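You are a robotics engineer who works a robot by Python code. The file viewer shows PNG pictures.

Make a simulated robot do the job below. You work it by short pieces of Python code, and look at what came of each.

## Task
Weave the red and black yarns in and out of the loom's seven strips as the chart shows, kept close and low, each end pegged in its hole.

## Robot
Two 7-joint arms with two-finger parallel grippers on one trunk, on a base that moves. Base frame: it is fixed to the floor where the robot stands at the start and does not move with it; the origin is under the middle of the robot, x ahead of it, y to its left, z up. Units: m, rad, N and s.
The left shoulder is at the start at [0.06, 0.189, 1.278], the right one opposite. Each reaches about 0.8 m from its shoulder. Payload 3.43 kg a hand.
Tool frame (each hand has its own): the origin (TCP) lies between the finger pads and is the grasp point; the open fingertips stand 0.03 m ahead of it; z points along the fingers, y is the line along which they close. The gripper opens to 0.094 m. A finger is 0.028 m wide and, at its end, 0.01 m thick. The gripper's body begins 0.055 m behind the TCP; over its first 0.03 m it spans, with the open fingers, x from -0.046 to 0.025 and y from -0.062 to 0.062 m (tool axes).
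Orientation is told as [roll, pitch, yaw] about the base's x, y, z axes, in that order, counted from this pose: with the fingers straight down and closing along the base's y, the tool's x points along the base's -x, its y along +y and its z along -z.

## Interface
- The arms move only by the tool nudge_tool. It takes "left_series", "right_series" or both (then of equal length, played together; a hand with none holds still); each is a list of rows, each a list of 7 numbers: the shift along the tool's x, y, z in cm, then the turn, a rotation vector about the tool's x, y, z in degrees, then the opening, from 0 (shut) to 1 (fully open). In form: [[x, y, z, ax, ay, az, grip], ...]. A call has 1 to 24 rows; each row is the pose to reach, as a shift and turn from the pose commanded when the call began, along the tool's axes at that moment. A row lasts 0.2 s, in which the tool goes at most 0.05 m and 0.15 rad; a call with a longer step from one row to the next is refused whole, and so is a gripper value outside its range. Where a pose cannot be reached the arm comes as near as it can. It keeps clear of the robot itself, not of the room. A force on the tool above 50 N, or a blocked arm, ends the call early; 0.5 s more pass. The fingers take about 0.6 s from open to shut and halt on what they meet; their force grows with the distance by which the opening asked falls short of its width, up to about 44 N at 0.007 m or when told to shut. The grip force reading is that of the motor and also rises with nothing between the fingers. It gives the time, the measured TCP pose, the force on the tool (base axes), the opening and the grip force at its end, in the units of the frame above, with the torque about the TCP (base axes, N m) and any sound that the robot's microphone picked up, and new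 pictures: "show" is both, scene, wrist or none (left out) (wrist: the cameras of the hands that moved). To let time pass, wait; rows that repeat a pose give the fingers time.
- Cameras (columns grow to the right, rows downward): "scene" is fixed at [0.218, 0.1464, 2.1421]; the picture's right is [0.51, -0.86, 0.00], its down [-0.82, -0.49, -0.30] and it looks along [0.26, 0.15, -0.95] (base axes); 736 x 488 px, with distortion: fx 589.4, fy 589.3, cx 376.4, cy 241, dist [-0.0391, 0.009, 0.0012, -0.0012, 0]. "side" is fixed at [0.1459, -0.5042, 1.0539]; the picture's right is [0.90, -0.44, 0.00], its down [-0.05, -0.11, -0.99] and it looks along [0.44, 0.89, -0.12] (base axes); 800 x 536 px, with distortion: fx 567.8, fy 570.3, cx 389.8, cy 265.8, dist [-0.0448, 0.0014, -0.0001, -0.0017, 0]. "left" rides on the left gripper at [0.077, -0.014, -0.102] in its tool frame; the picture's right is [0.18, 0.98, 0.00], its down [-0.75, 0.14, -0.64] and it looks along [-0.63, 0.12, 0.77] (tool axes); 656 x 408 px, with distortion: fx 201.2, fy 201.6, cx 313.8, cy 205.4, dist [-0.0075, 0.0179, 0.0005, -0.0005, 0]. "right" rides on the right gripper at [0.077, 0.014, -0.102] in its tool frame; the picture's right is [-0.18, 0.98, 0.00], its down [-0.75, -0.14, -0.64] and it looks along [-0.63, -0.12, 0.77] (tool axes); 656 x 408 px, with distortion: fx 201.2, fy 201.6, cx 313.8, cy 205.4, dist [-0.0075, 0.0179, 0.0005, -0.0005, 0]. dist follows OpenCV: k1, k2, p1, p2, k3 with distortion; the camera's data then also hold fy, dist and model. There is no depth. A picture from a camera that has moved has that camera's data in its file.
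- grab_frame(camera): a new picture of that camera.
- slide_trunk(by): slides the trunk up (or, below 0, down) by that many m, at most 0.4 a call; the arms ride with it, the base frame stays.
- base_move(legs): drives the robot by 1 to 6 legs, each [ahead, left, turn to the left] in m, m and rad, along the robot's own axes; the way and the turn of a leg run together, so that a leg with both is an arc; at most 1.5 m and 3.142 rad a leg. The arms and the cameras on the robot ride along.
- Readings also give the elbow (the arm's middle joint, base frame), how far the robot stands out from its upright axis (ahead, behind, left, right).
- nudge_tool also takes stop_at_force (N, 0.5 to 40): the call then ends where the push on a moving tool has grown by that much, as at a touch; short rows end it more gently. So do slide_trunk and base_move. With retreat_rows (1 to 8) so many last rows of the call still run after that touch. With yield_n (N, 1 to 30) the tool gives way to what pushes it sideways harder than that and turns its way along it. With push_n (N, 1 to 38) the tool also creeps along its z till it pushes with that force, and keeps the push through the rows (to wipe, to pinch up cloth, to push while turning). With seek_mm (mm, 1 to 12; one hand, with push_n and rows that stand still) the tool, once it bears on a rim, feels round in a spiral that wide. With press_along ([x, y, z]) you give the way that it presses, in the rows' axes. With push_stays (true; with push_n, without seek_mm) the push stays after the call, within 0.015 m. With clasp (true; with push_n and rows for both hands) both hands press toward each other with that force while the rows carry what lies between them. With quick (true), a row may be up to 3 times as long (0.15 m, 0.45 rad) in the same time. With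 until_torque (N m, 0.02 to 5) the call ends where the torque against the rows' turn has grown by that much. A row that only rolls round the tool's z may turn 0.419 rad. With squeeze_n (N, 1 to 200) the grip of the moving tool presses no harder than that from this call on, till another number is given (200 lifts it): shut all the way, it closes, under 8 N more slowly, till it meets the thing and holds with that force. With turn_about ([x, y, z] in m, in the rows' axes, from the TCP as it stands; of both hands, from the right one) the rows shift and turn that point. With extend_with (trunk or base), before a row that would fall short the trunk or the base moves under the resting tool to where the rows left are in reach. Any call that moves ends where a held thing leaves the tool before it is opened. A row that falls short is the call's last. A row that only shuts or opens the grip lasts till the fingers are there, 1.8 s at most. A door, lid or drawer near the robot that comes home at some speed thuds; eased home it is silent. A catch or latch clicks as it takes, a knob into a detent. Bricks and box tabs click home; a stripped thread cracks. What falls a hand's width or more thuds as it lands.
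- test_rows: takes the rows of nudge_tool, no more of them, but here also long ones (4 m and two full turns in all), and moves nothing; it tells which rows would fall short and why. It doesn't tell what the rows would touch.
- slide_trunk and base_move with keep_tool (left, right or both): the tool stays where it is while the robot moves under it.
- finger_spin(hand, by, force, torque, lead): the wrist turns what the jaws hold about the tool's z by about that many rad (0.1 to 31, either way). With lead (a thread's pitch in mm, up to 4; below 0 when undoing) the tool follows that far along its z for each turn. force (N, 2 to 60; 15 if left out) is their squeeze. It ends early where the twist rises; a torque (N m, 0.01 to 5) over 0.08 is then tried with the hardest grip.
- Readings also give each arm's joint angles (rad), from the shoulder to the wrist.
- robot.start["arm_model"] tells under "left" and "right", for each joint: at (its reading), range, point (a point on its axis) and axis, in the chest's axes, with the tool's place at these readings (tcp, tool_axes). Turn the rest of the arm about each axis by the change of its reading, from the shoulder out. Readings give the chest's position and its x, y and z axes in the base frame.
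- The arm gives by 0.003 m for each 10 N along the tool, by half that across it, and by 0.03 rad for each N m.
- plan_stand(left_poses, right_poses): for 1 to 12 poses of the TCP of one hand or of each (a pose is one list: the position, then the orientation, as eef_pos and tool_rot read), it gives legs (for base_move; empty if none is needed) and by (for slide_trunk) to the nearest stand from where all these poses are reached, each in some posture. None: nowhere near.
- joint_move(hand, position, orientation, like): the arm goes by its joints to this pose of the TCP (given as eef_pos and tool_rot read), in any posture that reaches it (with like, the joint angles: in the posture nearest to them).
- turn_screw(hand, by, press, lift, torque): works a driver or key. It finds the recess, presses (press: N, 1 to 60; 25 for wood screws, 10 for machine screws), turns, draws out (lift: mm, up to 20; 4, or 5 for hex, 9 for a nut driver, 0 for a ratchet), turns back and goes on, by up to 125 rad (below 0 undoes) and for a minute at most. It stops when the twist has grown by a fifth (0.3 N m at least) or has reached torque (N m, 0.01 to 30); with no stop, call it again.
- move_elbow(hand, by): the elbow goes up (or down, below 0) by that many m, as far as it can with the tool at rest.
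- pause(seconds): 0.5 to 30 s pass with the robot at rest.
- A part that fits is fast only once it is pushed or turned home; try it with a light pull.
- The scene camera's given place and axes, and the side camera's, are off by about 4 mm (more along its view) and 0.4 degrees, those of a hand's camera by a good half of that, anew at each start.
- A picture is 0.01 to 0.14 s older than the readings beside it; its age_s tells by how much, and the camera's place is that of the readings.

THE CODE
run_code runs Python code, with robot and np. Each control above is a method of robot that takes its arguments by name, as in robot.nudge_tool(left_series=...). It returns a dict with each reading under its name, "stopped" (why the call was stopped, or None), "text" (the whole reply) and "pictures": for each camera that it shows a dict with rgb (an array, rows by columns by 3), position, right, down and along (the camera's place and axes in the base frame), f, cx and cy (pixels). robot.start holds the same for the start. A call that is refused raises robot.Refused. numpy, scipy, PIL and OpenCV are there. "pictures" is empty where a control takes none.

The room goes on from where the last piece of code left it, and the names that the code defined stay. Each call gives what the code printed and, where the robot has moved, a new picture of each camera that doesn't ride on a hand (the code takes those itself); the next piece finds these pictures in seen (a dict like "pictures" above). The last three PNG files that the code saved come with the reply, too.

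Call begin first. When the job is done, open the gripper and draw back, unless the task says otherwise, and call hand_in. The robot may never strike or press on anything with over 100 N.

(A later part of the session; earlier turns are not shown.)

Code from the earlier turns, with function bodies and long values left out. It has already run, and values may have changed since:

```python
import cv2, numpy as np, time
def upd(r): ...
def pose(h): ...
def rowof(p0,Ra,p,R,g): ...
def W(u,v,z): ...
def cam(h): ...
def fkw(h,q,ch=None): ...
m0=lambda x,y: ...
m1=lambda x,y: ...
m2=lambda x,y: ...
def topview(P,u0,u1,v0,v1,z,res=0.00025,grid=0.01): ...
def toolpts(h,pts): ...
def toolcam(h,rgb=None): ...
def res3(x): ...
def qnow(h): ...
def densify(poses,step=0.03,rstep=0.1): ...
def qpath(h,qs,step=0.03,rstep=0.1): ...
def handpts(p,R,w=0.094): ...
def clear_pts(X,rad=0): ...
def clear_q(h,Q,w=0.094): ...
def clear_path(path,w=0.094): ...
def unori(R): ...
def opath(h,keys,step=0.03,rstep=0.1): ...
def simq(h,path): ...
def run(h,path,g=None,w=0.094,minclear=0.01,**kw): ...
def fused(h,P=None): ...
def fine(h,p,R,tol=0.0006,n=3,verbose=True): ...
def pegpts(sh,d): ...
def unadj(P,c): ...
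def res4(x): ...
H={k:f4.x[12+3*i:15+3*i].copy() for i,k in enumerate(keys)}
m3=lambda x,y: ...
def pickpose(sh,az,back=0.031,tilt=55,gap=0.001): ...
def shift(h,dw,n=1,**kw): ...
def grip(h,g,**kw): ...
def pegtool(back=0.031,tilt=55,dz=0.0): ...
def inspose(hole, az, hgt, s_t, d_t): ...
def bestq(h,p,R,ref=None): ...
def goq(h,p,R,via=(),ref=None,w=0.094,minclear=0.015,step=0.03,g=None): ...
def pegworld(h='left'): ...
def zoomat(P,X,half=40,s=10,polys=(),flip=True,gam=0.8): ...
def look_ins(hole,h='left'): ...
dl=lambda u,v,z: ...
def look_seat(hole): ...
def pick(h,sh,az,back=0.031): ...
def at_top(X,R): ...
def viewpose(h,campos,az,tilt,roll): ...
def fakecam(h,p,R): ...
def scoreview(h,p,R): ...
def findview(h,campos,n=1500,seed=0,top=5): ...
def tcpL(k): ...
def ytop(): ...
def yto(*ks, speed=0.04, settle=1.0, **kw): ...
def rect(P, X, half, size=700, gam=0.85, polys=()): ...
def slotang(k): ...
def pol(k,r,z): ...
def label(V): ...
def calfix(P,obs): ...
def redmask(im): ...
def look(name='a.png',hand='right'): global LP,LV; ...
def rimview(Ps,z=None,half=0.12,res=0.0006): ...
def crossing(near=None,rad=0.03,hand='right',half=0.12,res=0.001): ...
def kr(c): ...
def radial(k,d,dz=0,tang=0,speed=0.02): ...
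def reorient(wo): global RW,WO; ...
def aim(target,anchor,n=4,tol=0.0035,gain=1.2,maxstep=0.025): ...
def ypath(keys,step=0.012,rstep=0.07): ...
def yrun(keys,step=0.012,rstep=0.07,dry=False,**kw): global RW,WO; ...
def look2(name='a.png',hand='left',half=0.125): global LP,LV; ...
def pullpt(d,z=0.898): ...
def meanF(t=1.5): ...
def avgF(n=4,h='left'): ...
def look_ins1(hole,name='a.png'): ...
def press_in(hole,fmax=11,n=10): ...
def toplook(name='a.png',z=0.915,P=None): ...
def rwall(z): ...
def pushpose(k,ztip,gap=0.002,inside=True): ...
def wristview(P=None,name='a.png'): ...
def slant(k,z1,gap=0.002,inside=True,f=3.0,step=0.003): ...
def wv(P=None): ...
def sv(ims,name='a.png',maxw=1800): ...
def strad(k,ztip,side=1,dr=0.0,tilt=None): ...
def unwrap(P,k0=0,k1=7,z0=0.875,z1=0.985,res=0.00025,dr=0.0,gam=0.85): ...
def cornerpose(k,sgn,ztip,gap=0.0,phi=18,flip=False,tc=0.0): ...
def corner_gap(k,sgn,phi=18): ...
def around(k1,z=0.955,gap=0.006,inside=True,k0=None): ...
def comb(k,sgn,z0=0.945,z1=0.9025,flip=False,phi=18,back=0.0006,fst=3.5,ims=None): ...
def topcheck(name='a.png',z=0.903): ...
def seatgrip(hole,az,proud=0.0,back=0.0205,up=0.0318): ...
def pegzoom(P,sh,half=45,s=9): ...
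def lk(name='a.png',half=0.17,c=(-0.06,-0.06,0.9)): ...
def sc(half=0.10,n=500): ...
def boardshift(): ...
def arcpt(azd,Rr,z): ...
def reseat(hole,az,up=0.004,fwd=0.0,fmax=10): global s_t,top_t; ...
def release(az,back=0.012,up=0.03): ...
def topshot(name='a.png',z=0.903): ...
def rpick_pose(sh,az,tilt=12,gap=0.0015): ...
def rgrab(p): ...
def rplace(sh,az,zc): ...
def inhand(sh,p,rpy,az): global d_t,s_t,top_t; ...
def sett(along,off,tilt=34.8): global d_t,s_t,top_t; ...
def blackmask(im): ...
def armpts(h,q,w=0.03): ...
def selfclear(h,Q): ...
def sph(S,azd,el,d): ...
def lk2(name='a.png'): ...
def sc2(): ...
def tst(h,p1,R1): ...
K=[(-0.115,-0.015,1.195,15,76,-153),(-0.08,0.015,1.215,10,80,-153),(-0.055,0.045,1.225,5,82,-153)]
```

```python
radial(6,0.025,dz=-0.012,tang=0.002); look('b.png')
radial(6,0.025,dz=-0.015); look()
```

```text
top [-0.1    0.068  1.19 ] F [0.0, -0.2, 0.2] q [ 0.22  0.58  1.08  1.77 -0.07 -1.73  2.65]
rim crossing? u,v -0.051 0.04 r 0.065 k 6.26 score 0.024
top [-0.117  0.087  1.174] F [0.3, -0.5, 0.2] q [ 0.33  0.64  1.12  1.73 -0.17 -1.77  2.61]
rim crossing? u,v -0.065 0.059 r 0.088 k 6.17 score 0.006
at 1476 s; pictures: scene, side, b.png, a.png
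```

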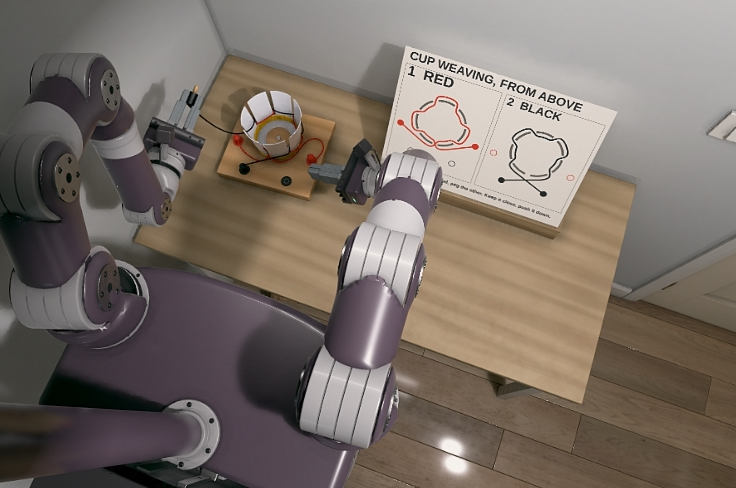

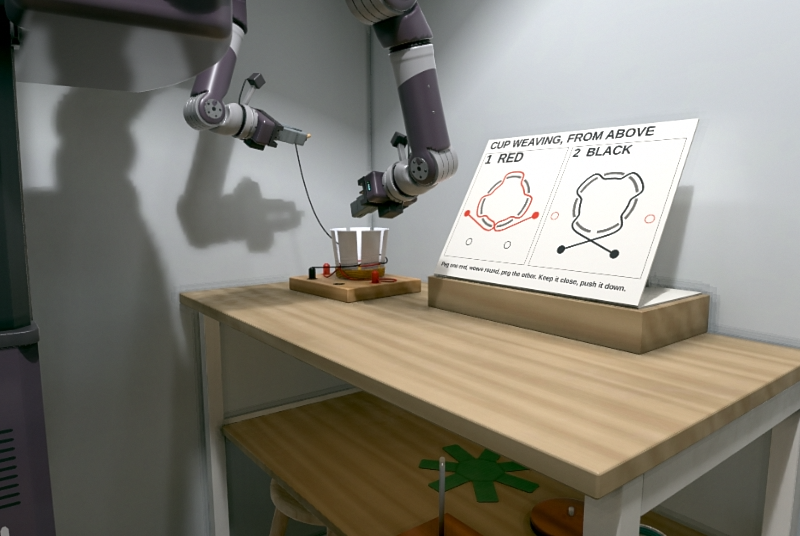

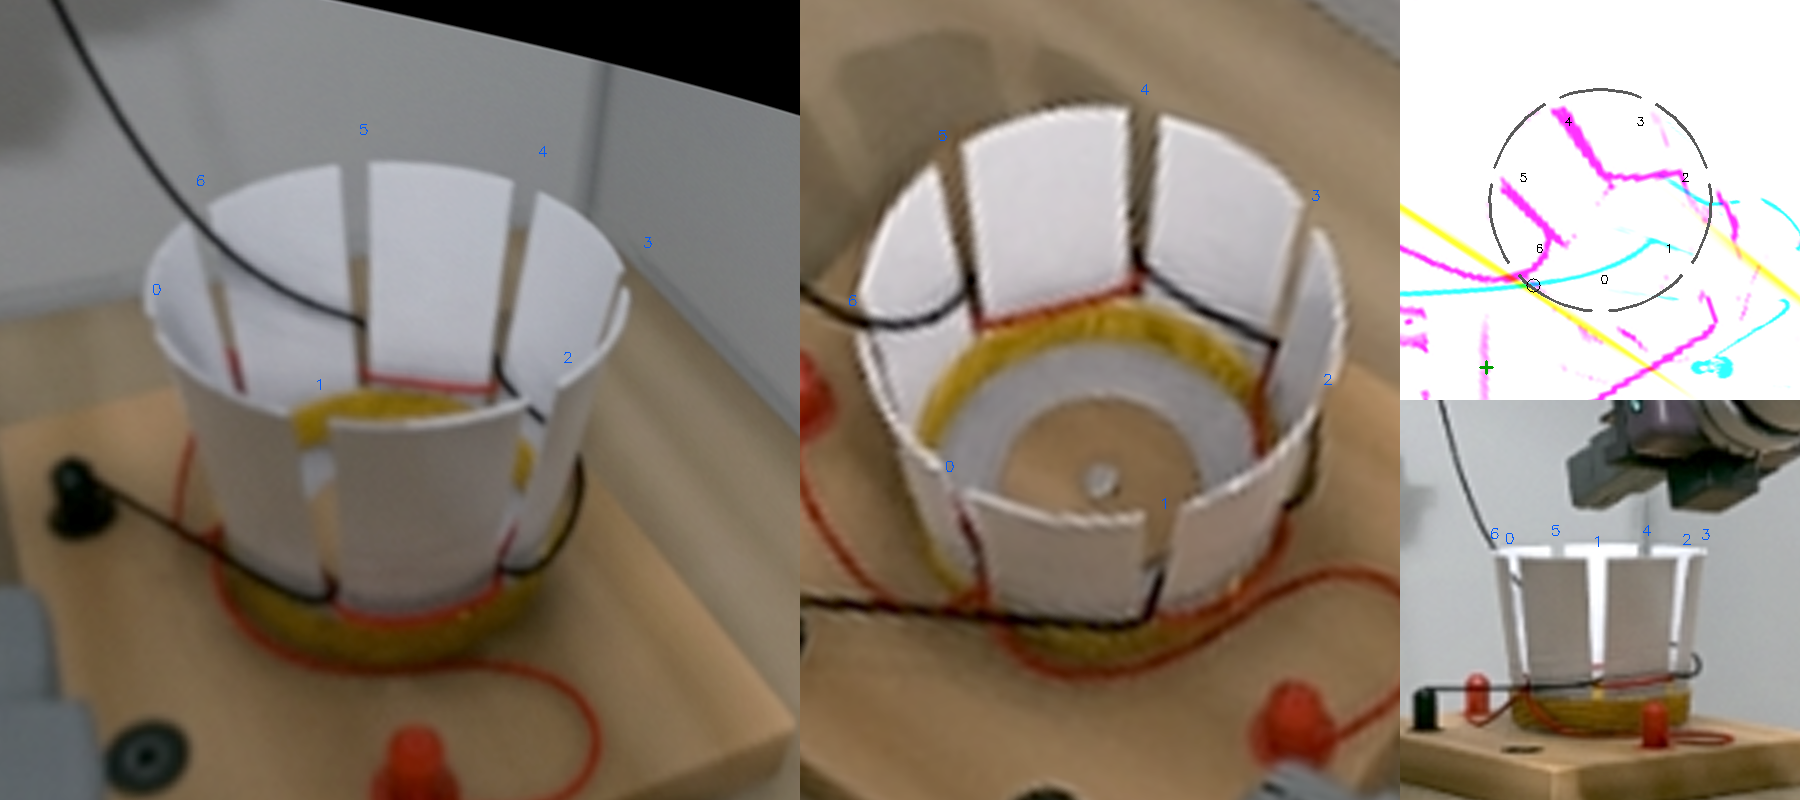

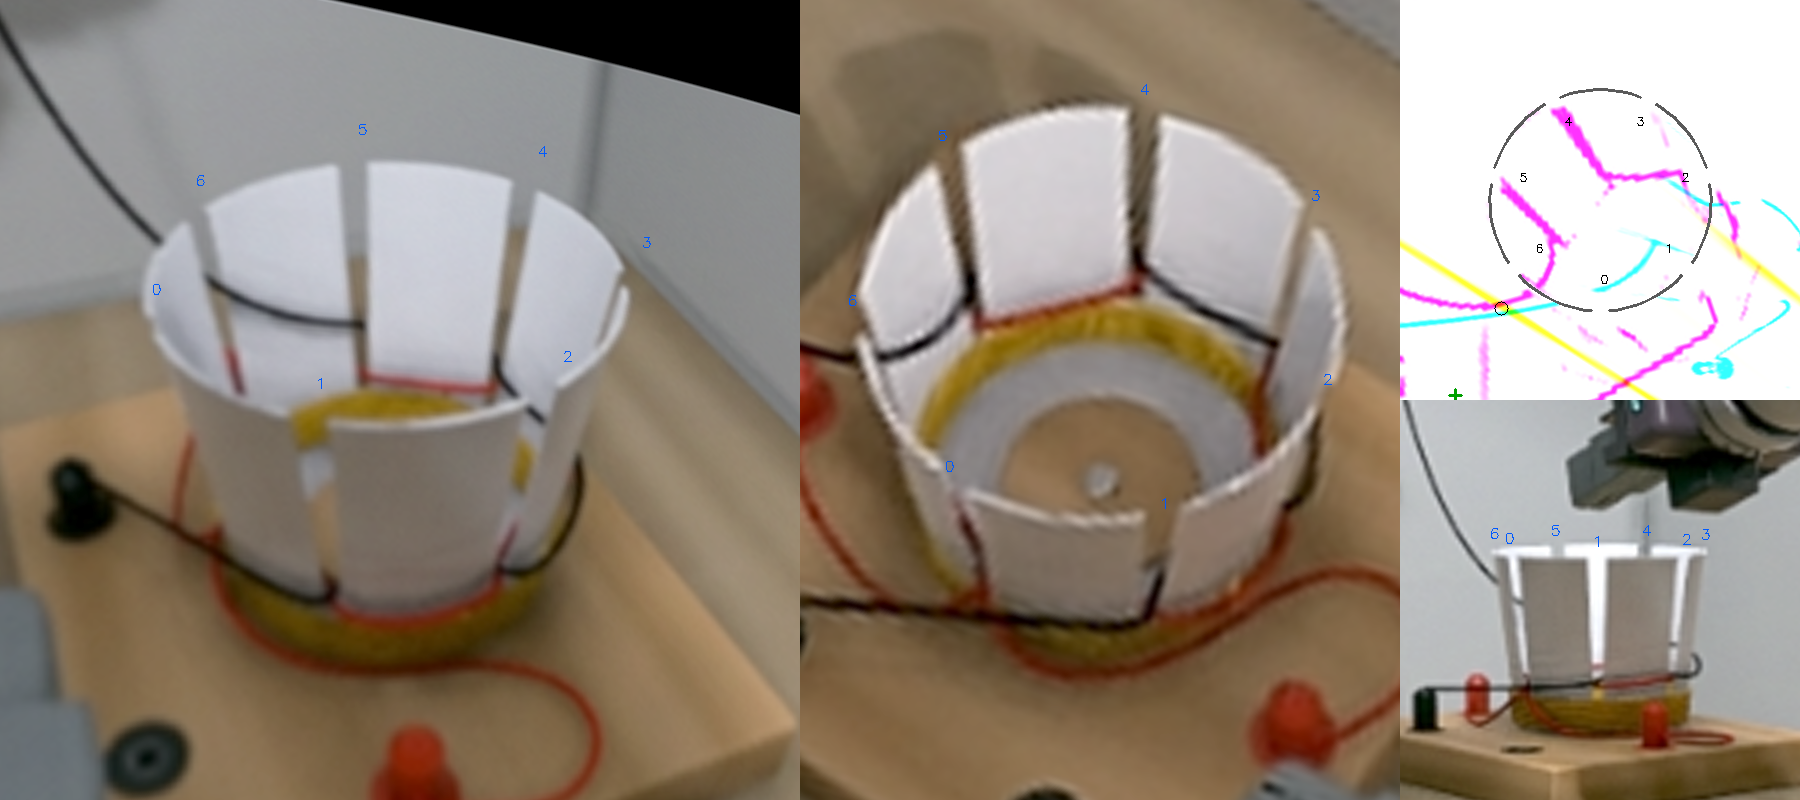

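```python
S6=np.array(pol(6,0.056,0.91))
K=[(-0.17,0.045,1.115,10,68,-148),(-0.205,0.0,1.055,15,55,-90),(-0.225,-0.04,0.99,22,42,-30),(*sph(S6,207,5,0.232),27,34.8,0)]
print(np.round(K,3))
path=ypath(K,0.012,0.08); Q=simq('left',path); print(len(path),len(Q),clear_q('left',Q,0.015),selfclear('left',Q)); print(np.round(Q[::5]+Q[-1:],2))
p0,Ra=pose('left'); sub=path[2::3][:23]+[path[-1]]
print(robot.test_rows(left_series=[rowof(p0,Ra,p,R,0) for p,R in sub])['text'][:600])
```

```text
[[  -0.17     0.045    1.115   10.      68.    -148.   ]
 [  -0.205    0.       1.055   15.      55.     -90.   ]
 [  -0.225   -0.04     0.99    22.      42.     -30.   ]
 [  -0.241   -0.061    0.93    27.      34.8      0.   ]]
40 40 {'wallL': 0.088, 'wallB': 0.311, 'table': 0.061, 'cup': 0.137, 'board': 0.118, 'chart': 0.251} 0.054
[[ 0.3   1.08  0.48  2.16 -0.15 -1.98  2.58]
 [ 0.08  1.21  0.4   2.26  0.14 -1.96  2.7 ]
 [-0.13  1.25  0.4   2.24  0.37 -1.83  2.57]
 [-0.3   1.28  0.4   2.2   0.51 -1.67  2.3 ]
 [-0.44  1.31  0.4   2.15  0.61 -1.51  1.99]
 [-0.53  1.33  0.4   2.07  0.66 -1.34  1.64]
 [-0.59  1.35  0.4   2.    0.7  -1.19  1.29]
 [-0.64  1.4   0.4   1.89  0.73 -1.03  0.92]
 [-0.67  1.47  0.4   1.77  0.75 -0.9   0.62]]
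every row is in reach
at 1476 s; pictures: scene, side
```

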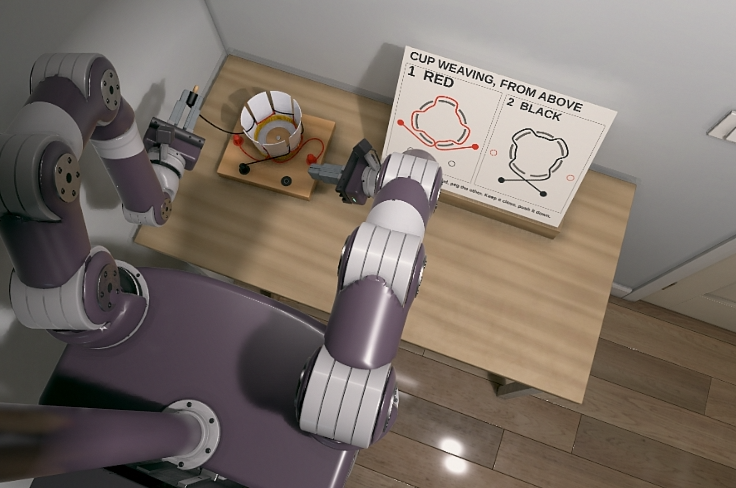

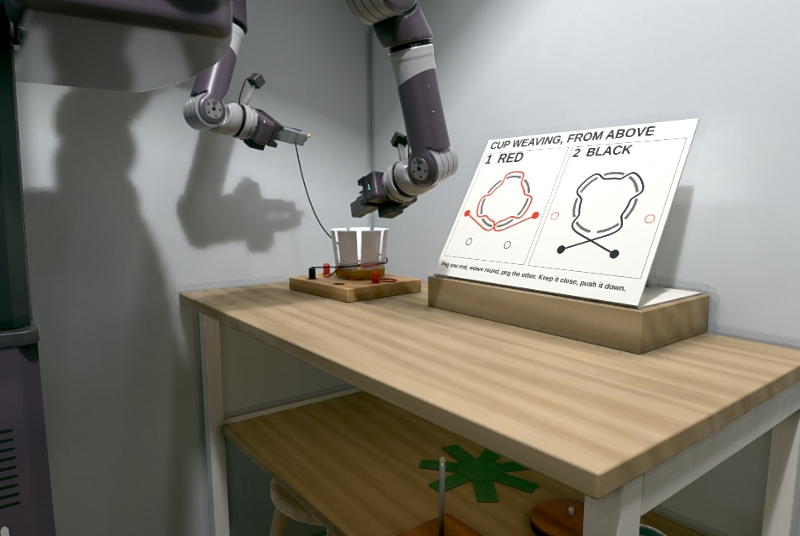

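```python
yrun(K,step=0.012,rstep=0.08,stop_at_force=3); upd(robot.pause(seconds=1)); print(np.round(ytop(),3)); look()
```

```text
40 40 {'wallL': 0.088, 'wallB': 0.311, 'table': 0.061, 'cup': 0.137, 'board': 0.118, 'chart': 0.251}
[[ 0.3   1.08  0.48  2.16 -0.15 -1.98  2.58]
 [ 0.03  1.22  0.4   2.26  0.2  -1.94  2.74]
 [-0.2   1.27  0.4   2.23  0.43 -1.77  2.46]
 [-0.39  1.3   0.4   2.17  0.57 -1.58  2.12]
 [-0.51  1.32  0.4   2.09  0.65 -1.37  1.71]
 [-0.59  1.35  0.4   2.    0.7  -1.19  1.29]
 [-0.65  1.42  0.4   1.86  0.74 -1.    0.84]
 [-0.67  1.47  0.4   1.77  0.75 -0.9   0.62]]
left t 1490.6 pos [0.4197 0.55   0.9328] rot [-0.004 -0.613  0.726] F [-0.1, 0.3, -0.3] w 0.0142 gf 43.7 q [-0.691, 1.306, 0.724, 1.546, 0.806, -0.85, 0.562] stop None
[-0.242 -0.062  0.93 ]
rim crossing? u,v 0.015 -0.041 r 0.043 k 2.14 score 0.001
at 1492 s; pictures: scene, side, a.png
```

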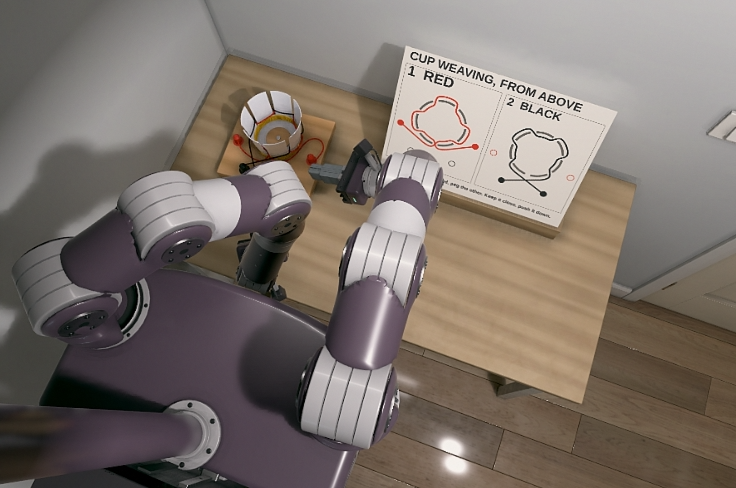

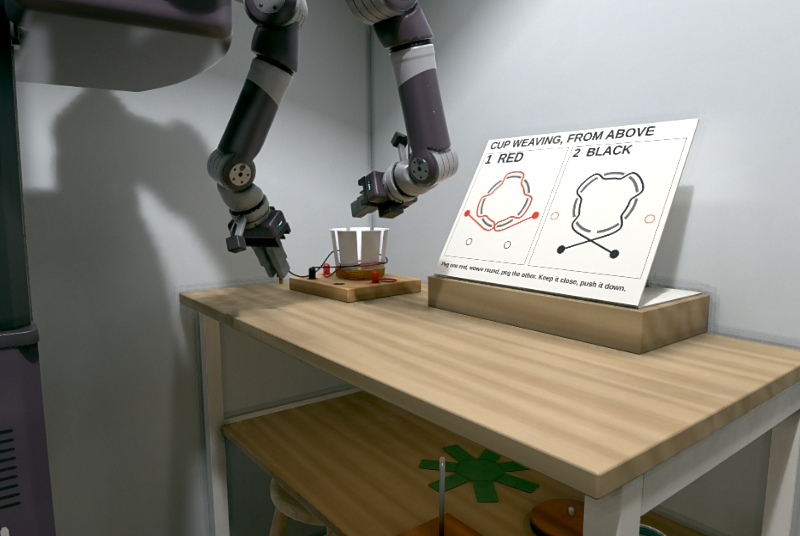

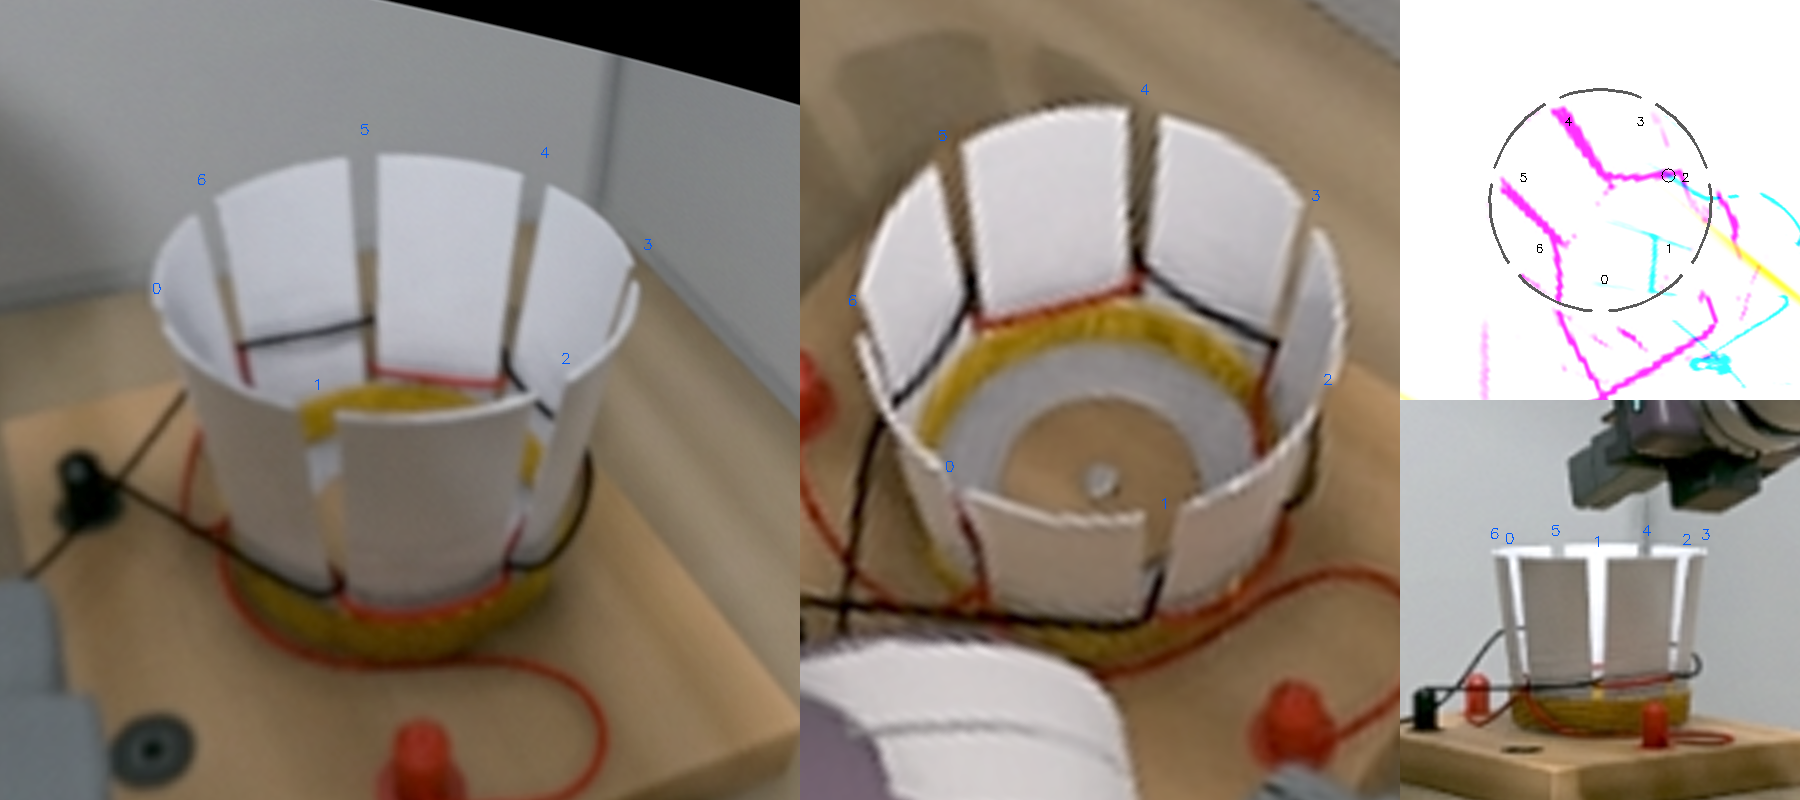

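```python
yto(sph(S6,208,-1,0.232),speed=0.02,settle=0.5)
dirp=dl(np.cos(np.radians(208)),np.sin(np.radians(208)),0); F0=avgF(3); shots=[]
def sc3(): return np.vstack([rect(cam('right'),W(0,0,0.92),0.11,450)['rgb'],rect(cam('side'),W(-0.02,0,0.91),0.11,450)['rgb'][100:330]])
for i in range(10):
    r=shift('left',dirp*0.007,n=7,stop_at_force=2.5); F=avgF(2)-F0; T=-F@dirp; print(i,np.round(ytop(),3),np.round(F,1),'T',round(T,1),bool(r['stopped']))
    shots.append(sc3())
    if T>3.2: break
sv([shots[0]]+shots[-3:])
```

```text
top [-0.239 -0.063  0.906] F [-0.1, 0.8, -0.1] q [-0.68  1.39  0.7   1.46  0.82 -0.82  0.53]
0 [-0.244 -0.068  0.905] [-0.2  0.6  0.1] T 0.2 False
1 [-0.251 -0.07   0.906] [-0.1  0.8  0.1] T 0.4 False
2 [-0.256 -0.075  0.905] [-0.3  0.6 -0.9] T 0.2 False
3 [-0.263 -0.078  0.906] [-0.2  0.4 -0.5] T 0.1 False
4 [-0.27  -0.081  0.903] [ 0.4 -0.1 -0.5] T 0.2 False
5 [-0.275 -0.082  0.905] [0.4 0.1 0. ] T 0.4 False
6 [-0.28  -0.086  0.905] [1.5 1.9 0. ] T 2.4 False
7 [-0.283 -0.089  0.905] [ 2.9  2.4 -0.2] T 3.7 True
at 1519 s; pictures: scene, side, a.png
```

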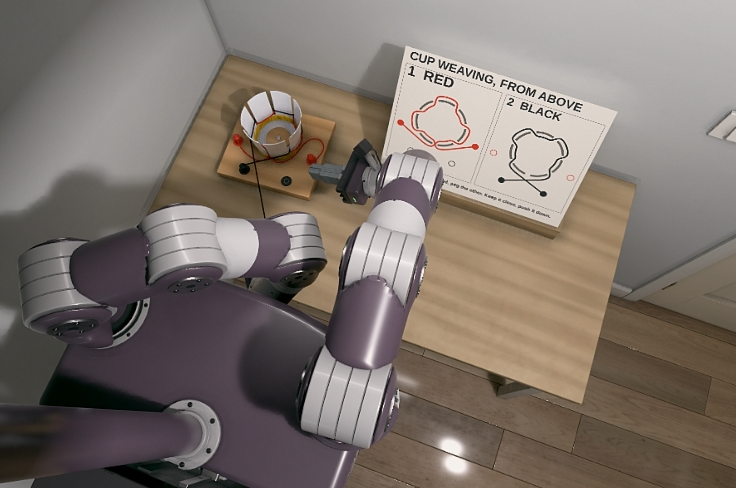

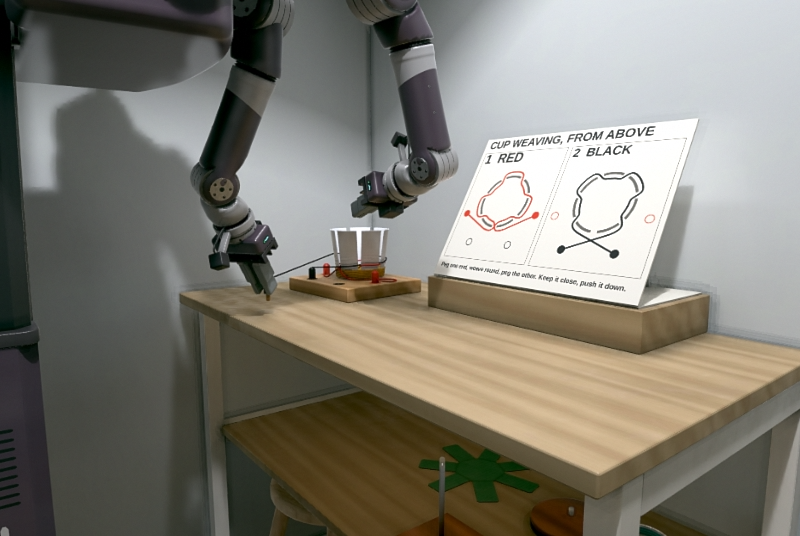

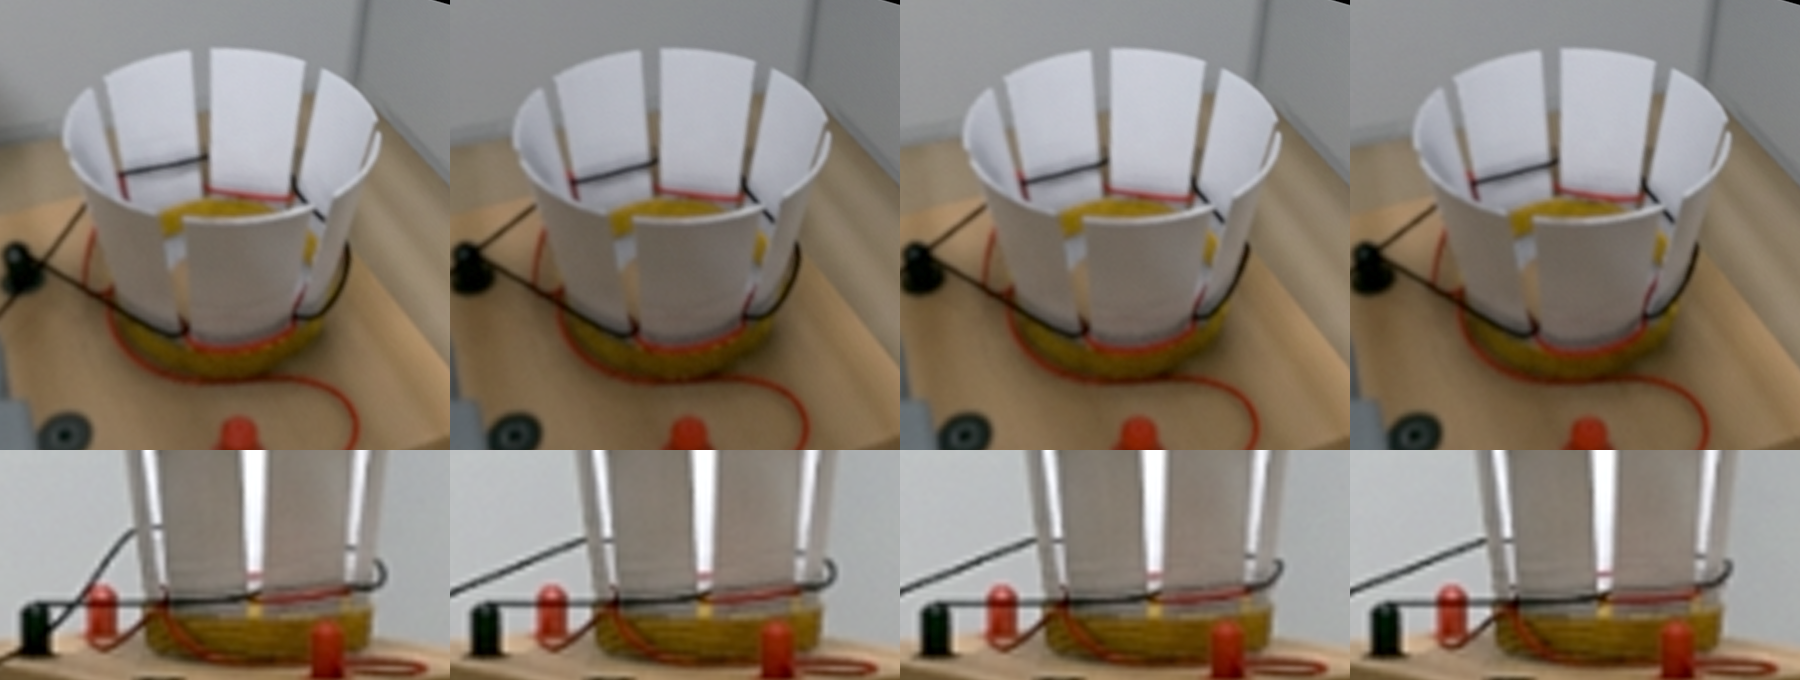

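```python
shift('left',-dirp*0.012,n=5)
keys_=[(-0.13,-0.26,1.10,80,66,-160),(-0.14,-0.40,1.19,55,58,-110),(-0.14,-0.54,1.26,15,48,-35),(-0.16,-0.64,1.26,-10,45,0)]
path=opath('right',keys_); Q=simq('right',path); print(len(path),len(Q),clear_q('right',Q,0.01),selfclear('right',Q))
run('right',path,w=0.01)
def invol(azd,Ltot,z,r=0.058):
    # end of a tail that leaves slot 6, hugs the cup and runs off along azd
    th=azd-90; wrap=max(0,np.radians(th-128.6))*r; th=max(th,128.6); P0=np.array([r*np.cos(np.radians(th)),r*np.sin(np.radians(th))])
    e=P0+(Ltot-wrap)*np.array([np.cos(np.radians(azd)),np.sin(np.radians(azd))]); return (e[0],e[1],z)
K=[(*invol(225,0.262,0.908),30,34.8,0),(*invol(240,0.26,0.912),30,34.8,0),(*invol(255,0.258,0.916),28,34.8,0),(*invol(270,0.255,0.92),25,34.8,0)]
print(np.round(K,3)); yrun(K,dry=True); print(selfclear('left',simq('left',ypath(K))))
```

```text
46 46 {'wallL': 0.394, 'wallB': 0.237, 'table': 0.177, 'cup': 0.147, 'board': 0.169, 'chart': 0.094} 0.064
[[-0.222 -0.14   0.908 30.    34.8    0.   ]
 [-0.169 -0.177  0.912 30.    34.8    0.   ]
 [-0.113 -0.199  0.916 28.    34.8    0.   ]
 [-0.058 -0.203  0.92  25.    34.8    0.   ]]
23 23 {'wallL': 0.179, 'wallB': 0.227, 'table': 0.037, 'cup': 0.115, 'board': 0.069, 'chart': 0.038}
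[[-0.87  1.54  0.4   1.66  0.9  -0.8   0.66]
 [-0.85  1.49  0.4   1.48  1.13 -0.67  0.38]
 [-0.79  1.48  0.4   1.24  1.4  -0.6  -0.03]
 [-0.7   1.52  0.4   0.99  1.6  -0.57 -0.42]
 [-0.62  1.56  0.4   0.8   1.71 -0.55 -0.69]]
0.132
at 1534 s; pictures: scene, side
```

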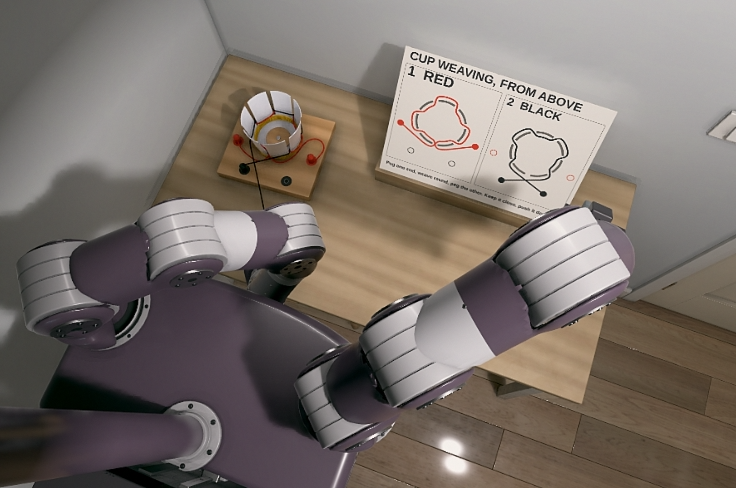

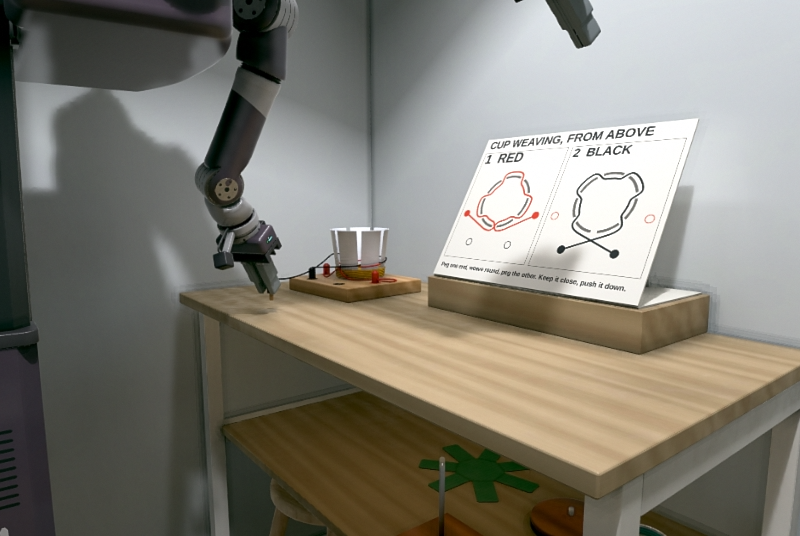

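```python
P=lk('a.png',0.22,(-0.1,-0.05,0.9))
```

```text
at 1534 s; pictures: a.png
```

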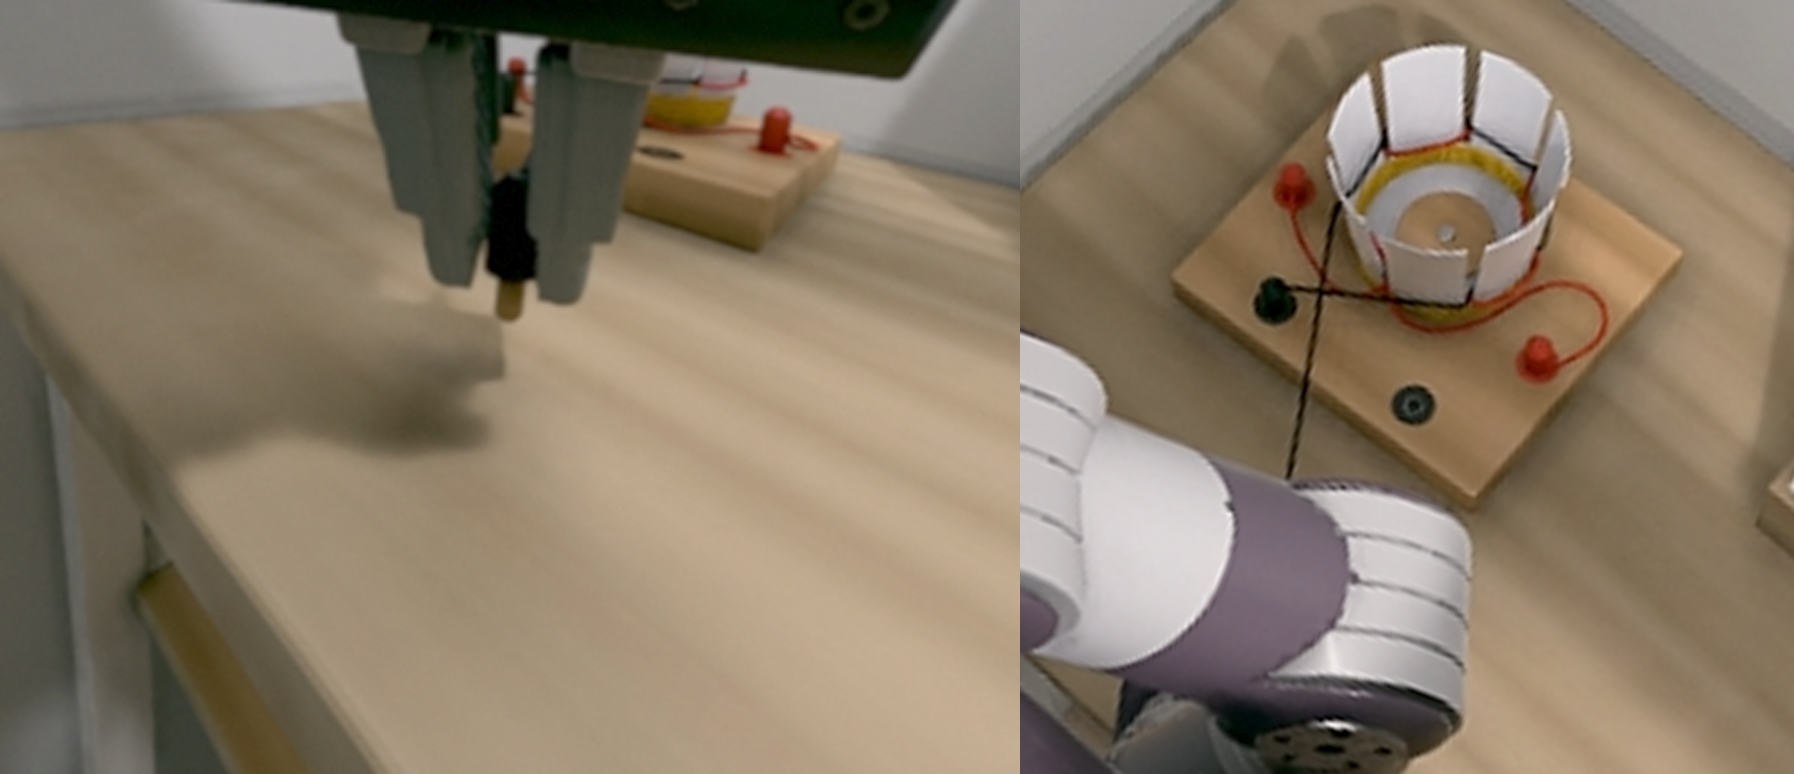

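```python
yrun(K,stop_at_force=3); upd(robot.pause(seconds=1.0)); print(ytop())
P=lk('a.png',0.2,(-0.06,-0.06,0.9))
```

```text
23 23 {'wallL': 0.179, 'wallB': 0.227, 'table': 0.037, 'cup': 0.115, 'board': 0.069, 'chart': 0.038}
[[-0.87  1.54  0.4   1.66  0.9  -0.8   0.66]
 [-0.85  1.49  0.4   1.48  1.13 -0.67  0.38]
 [-0.79  1.48  0.4   1.24  1.4  -0.6  -0.03]
 [-0.7   1.52  0.4   0.99  1.6  -0.57 -0.42]
 [-0.62  1.56  0.4   0.8   1.71 -0.55 -0.69]]
left t 1545.0 pos [0.6297 0.4574 0.9227] rot [ 0.001 -0.615  0.682] F [-0.6, -0.4, 0.5] w 0.0142 gf 44.1 q [-0.634, 1.688, 0.065, 1.084, 1.593, -0.55, -0.545] stop None
[-0.0609 -0.2047  0.9199]
at 1546 s; pictures: scene, side, a.png
```

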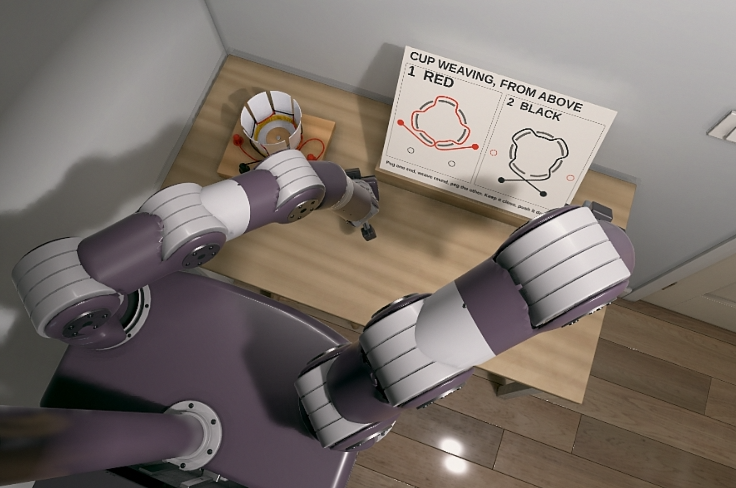

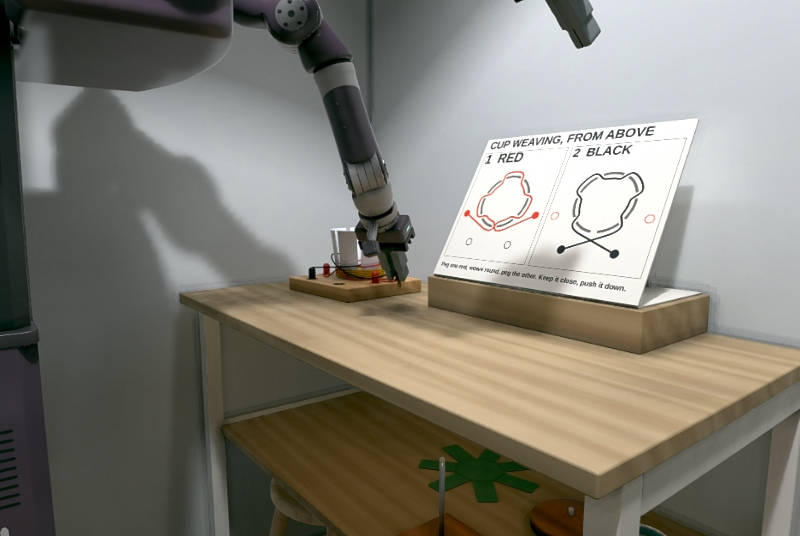

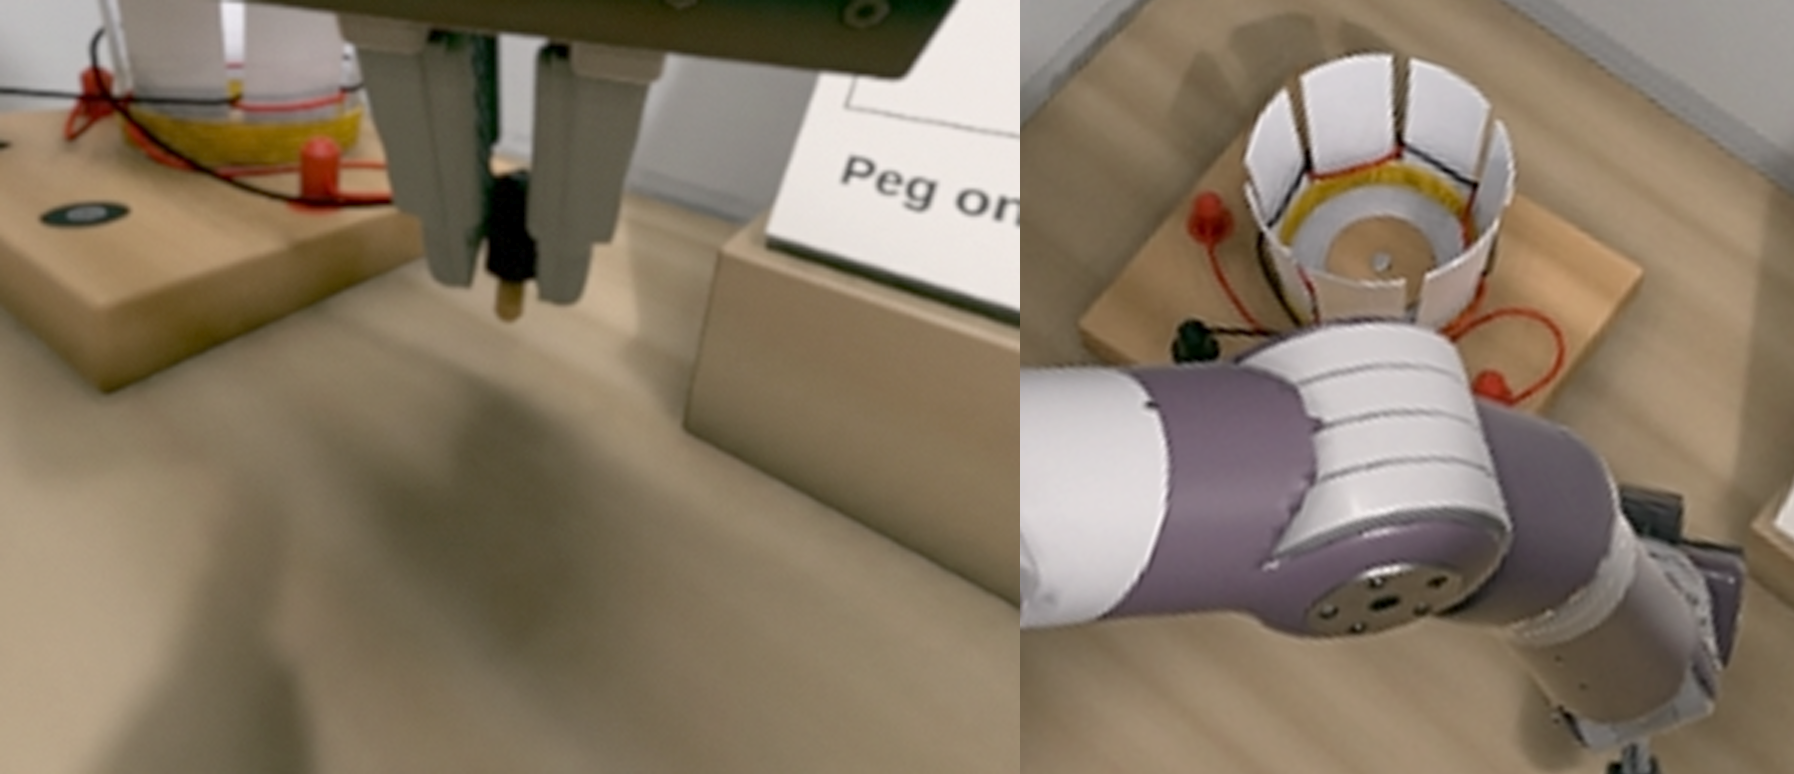

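```python
K=[(-0.10,-0.175,0.925,28,34.8,0),(-0.118,-0.11,0.927,32,34.8,0),(-0.098,-0.055,0.925,35,34.8,0)]
yrun(K,dry=True)
```

```text
15 15 {'wallL': 0.179, 'wallB': 0.239, 'table': 0.052, 'cup': 0.05, 'board': 0.029, 'chart': 0.048}
[[-0.64  1.53  0.4   0.89  1.64 -0.55 -0.57]
 [-0.6   1.44  0.4   1.22  1.3  -0.58 -0.13]
 [-0.44  1.43  0.4   1.33  1.07 -0.61  0.03]
 [-0.38  1.43  0.4   1.33  1.03 -0.62  0.03]]
at 1546 s; pictures: none, as the robot has not moved
```

```python
yrun(K,stop_at_force=3); upd(robot.pause(seconds=1.0)); print(ytop())
P=look_ins1(H['bR'],'a.png'); lk2('b.png')
```

```text
15 15 {'wallL': 0.179, 'wallB': 0.239, 'table': 0.052, 'cup': 0.05, 'board': 0.029, 'chart': 0.048}
[[-0.64  1.53  0.4   0.89  1.64 -0.55 -0.57]
 [-0.6   1.44  0.4   1.22  1.3  -0.58 -0.13]
 [-0.44  1.43  0.4   1.33  1.07 -0.61  0.03]
 [-0.38  1.43  0.4   1.33  1.03 -0.62  0.03]]
left t 1553.2 pos [0.5595 0.5929 0.9296] rot [ 0.004 -0.605  0.86 ] F [-0.6, 0.1, 0.1] w 0.0142 gf 43.7 q [-0.374, 1.422, 0.401, 1.335, 1.035, -0.614, 0.023] stop None
[-0.0972 -0.0531  0.9264]
tip-hole [-0.2468 -0.5828 14.9122] hole px [317.8418 136.5986] (276, 113)
at 1554 s; pictures: scene, side, a.png, b.png
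```

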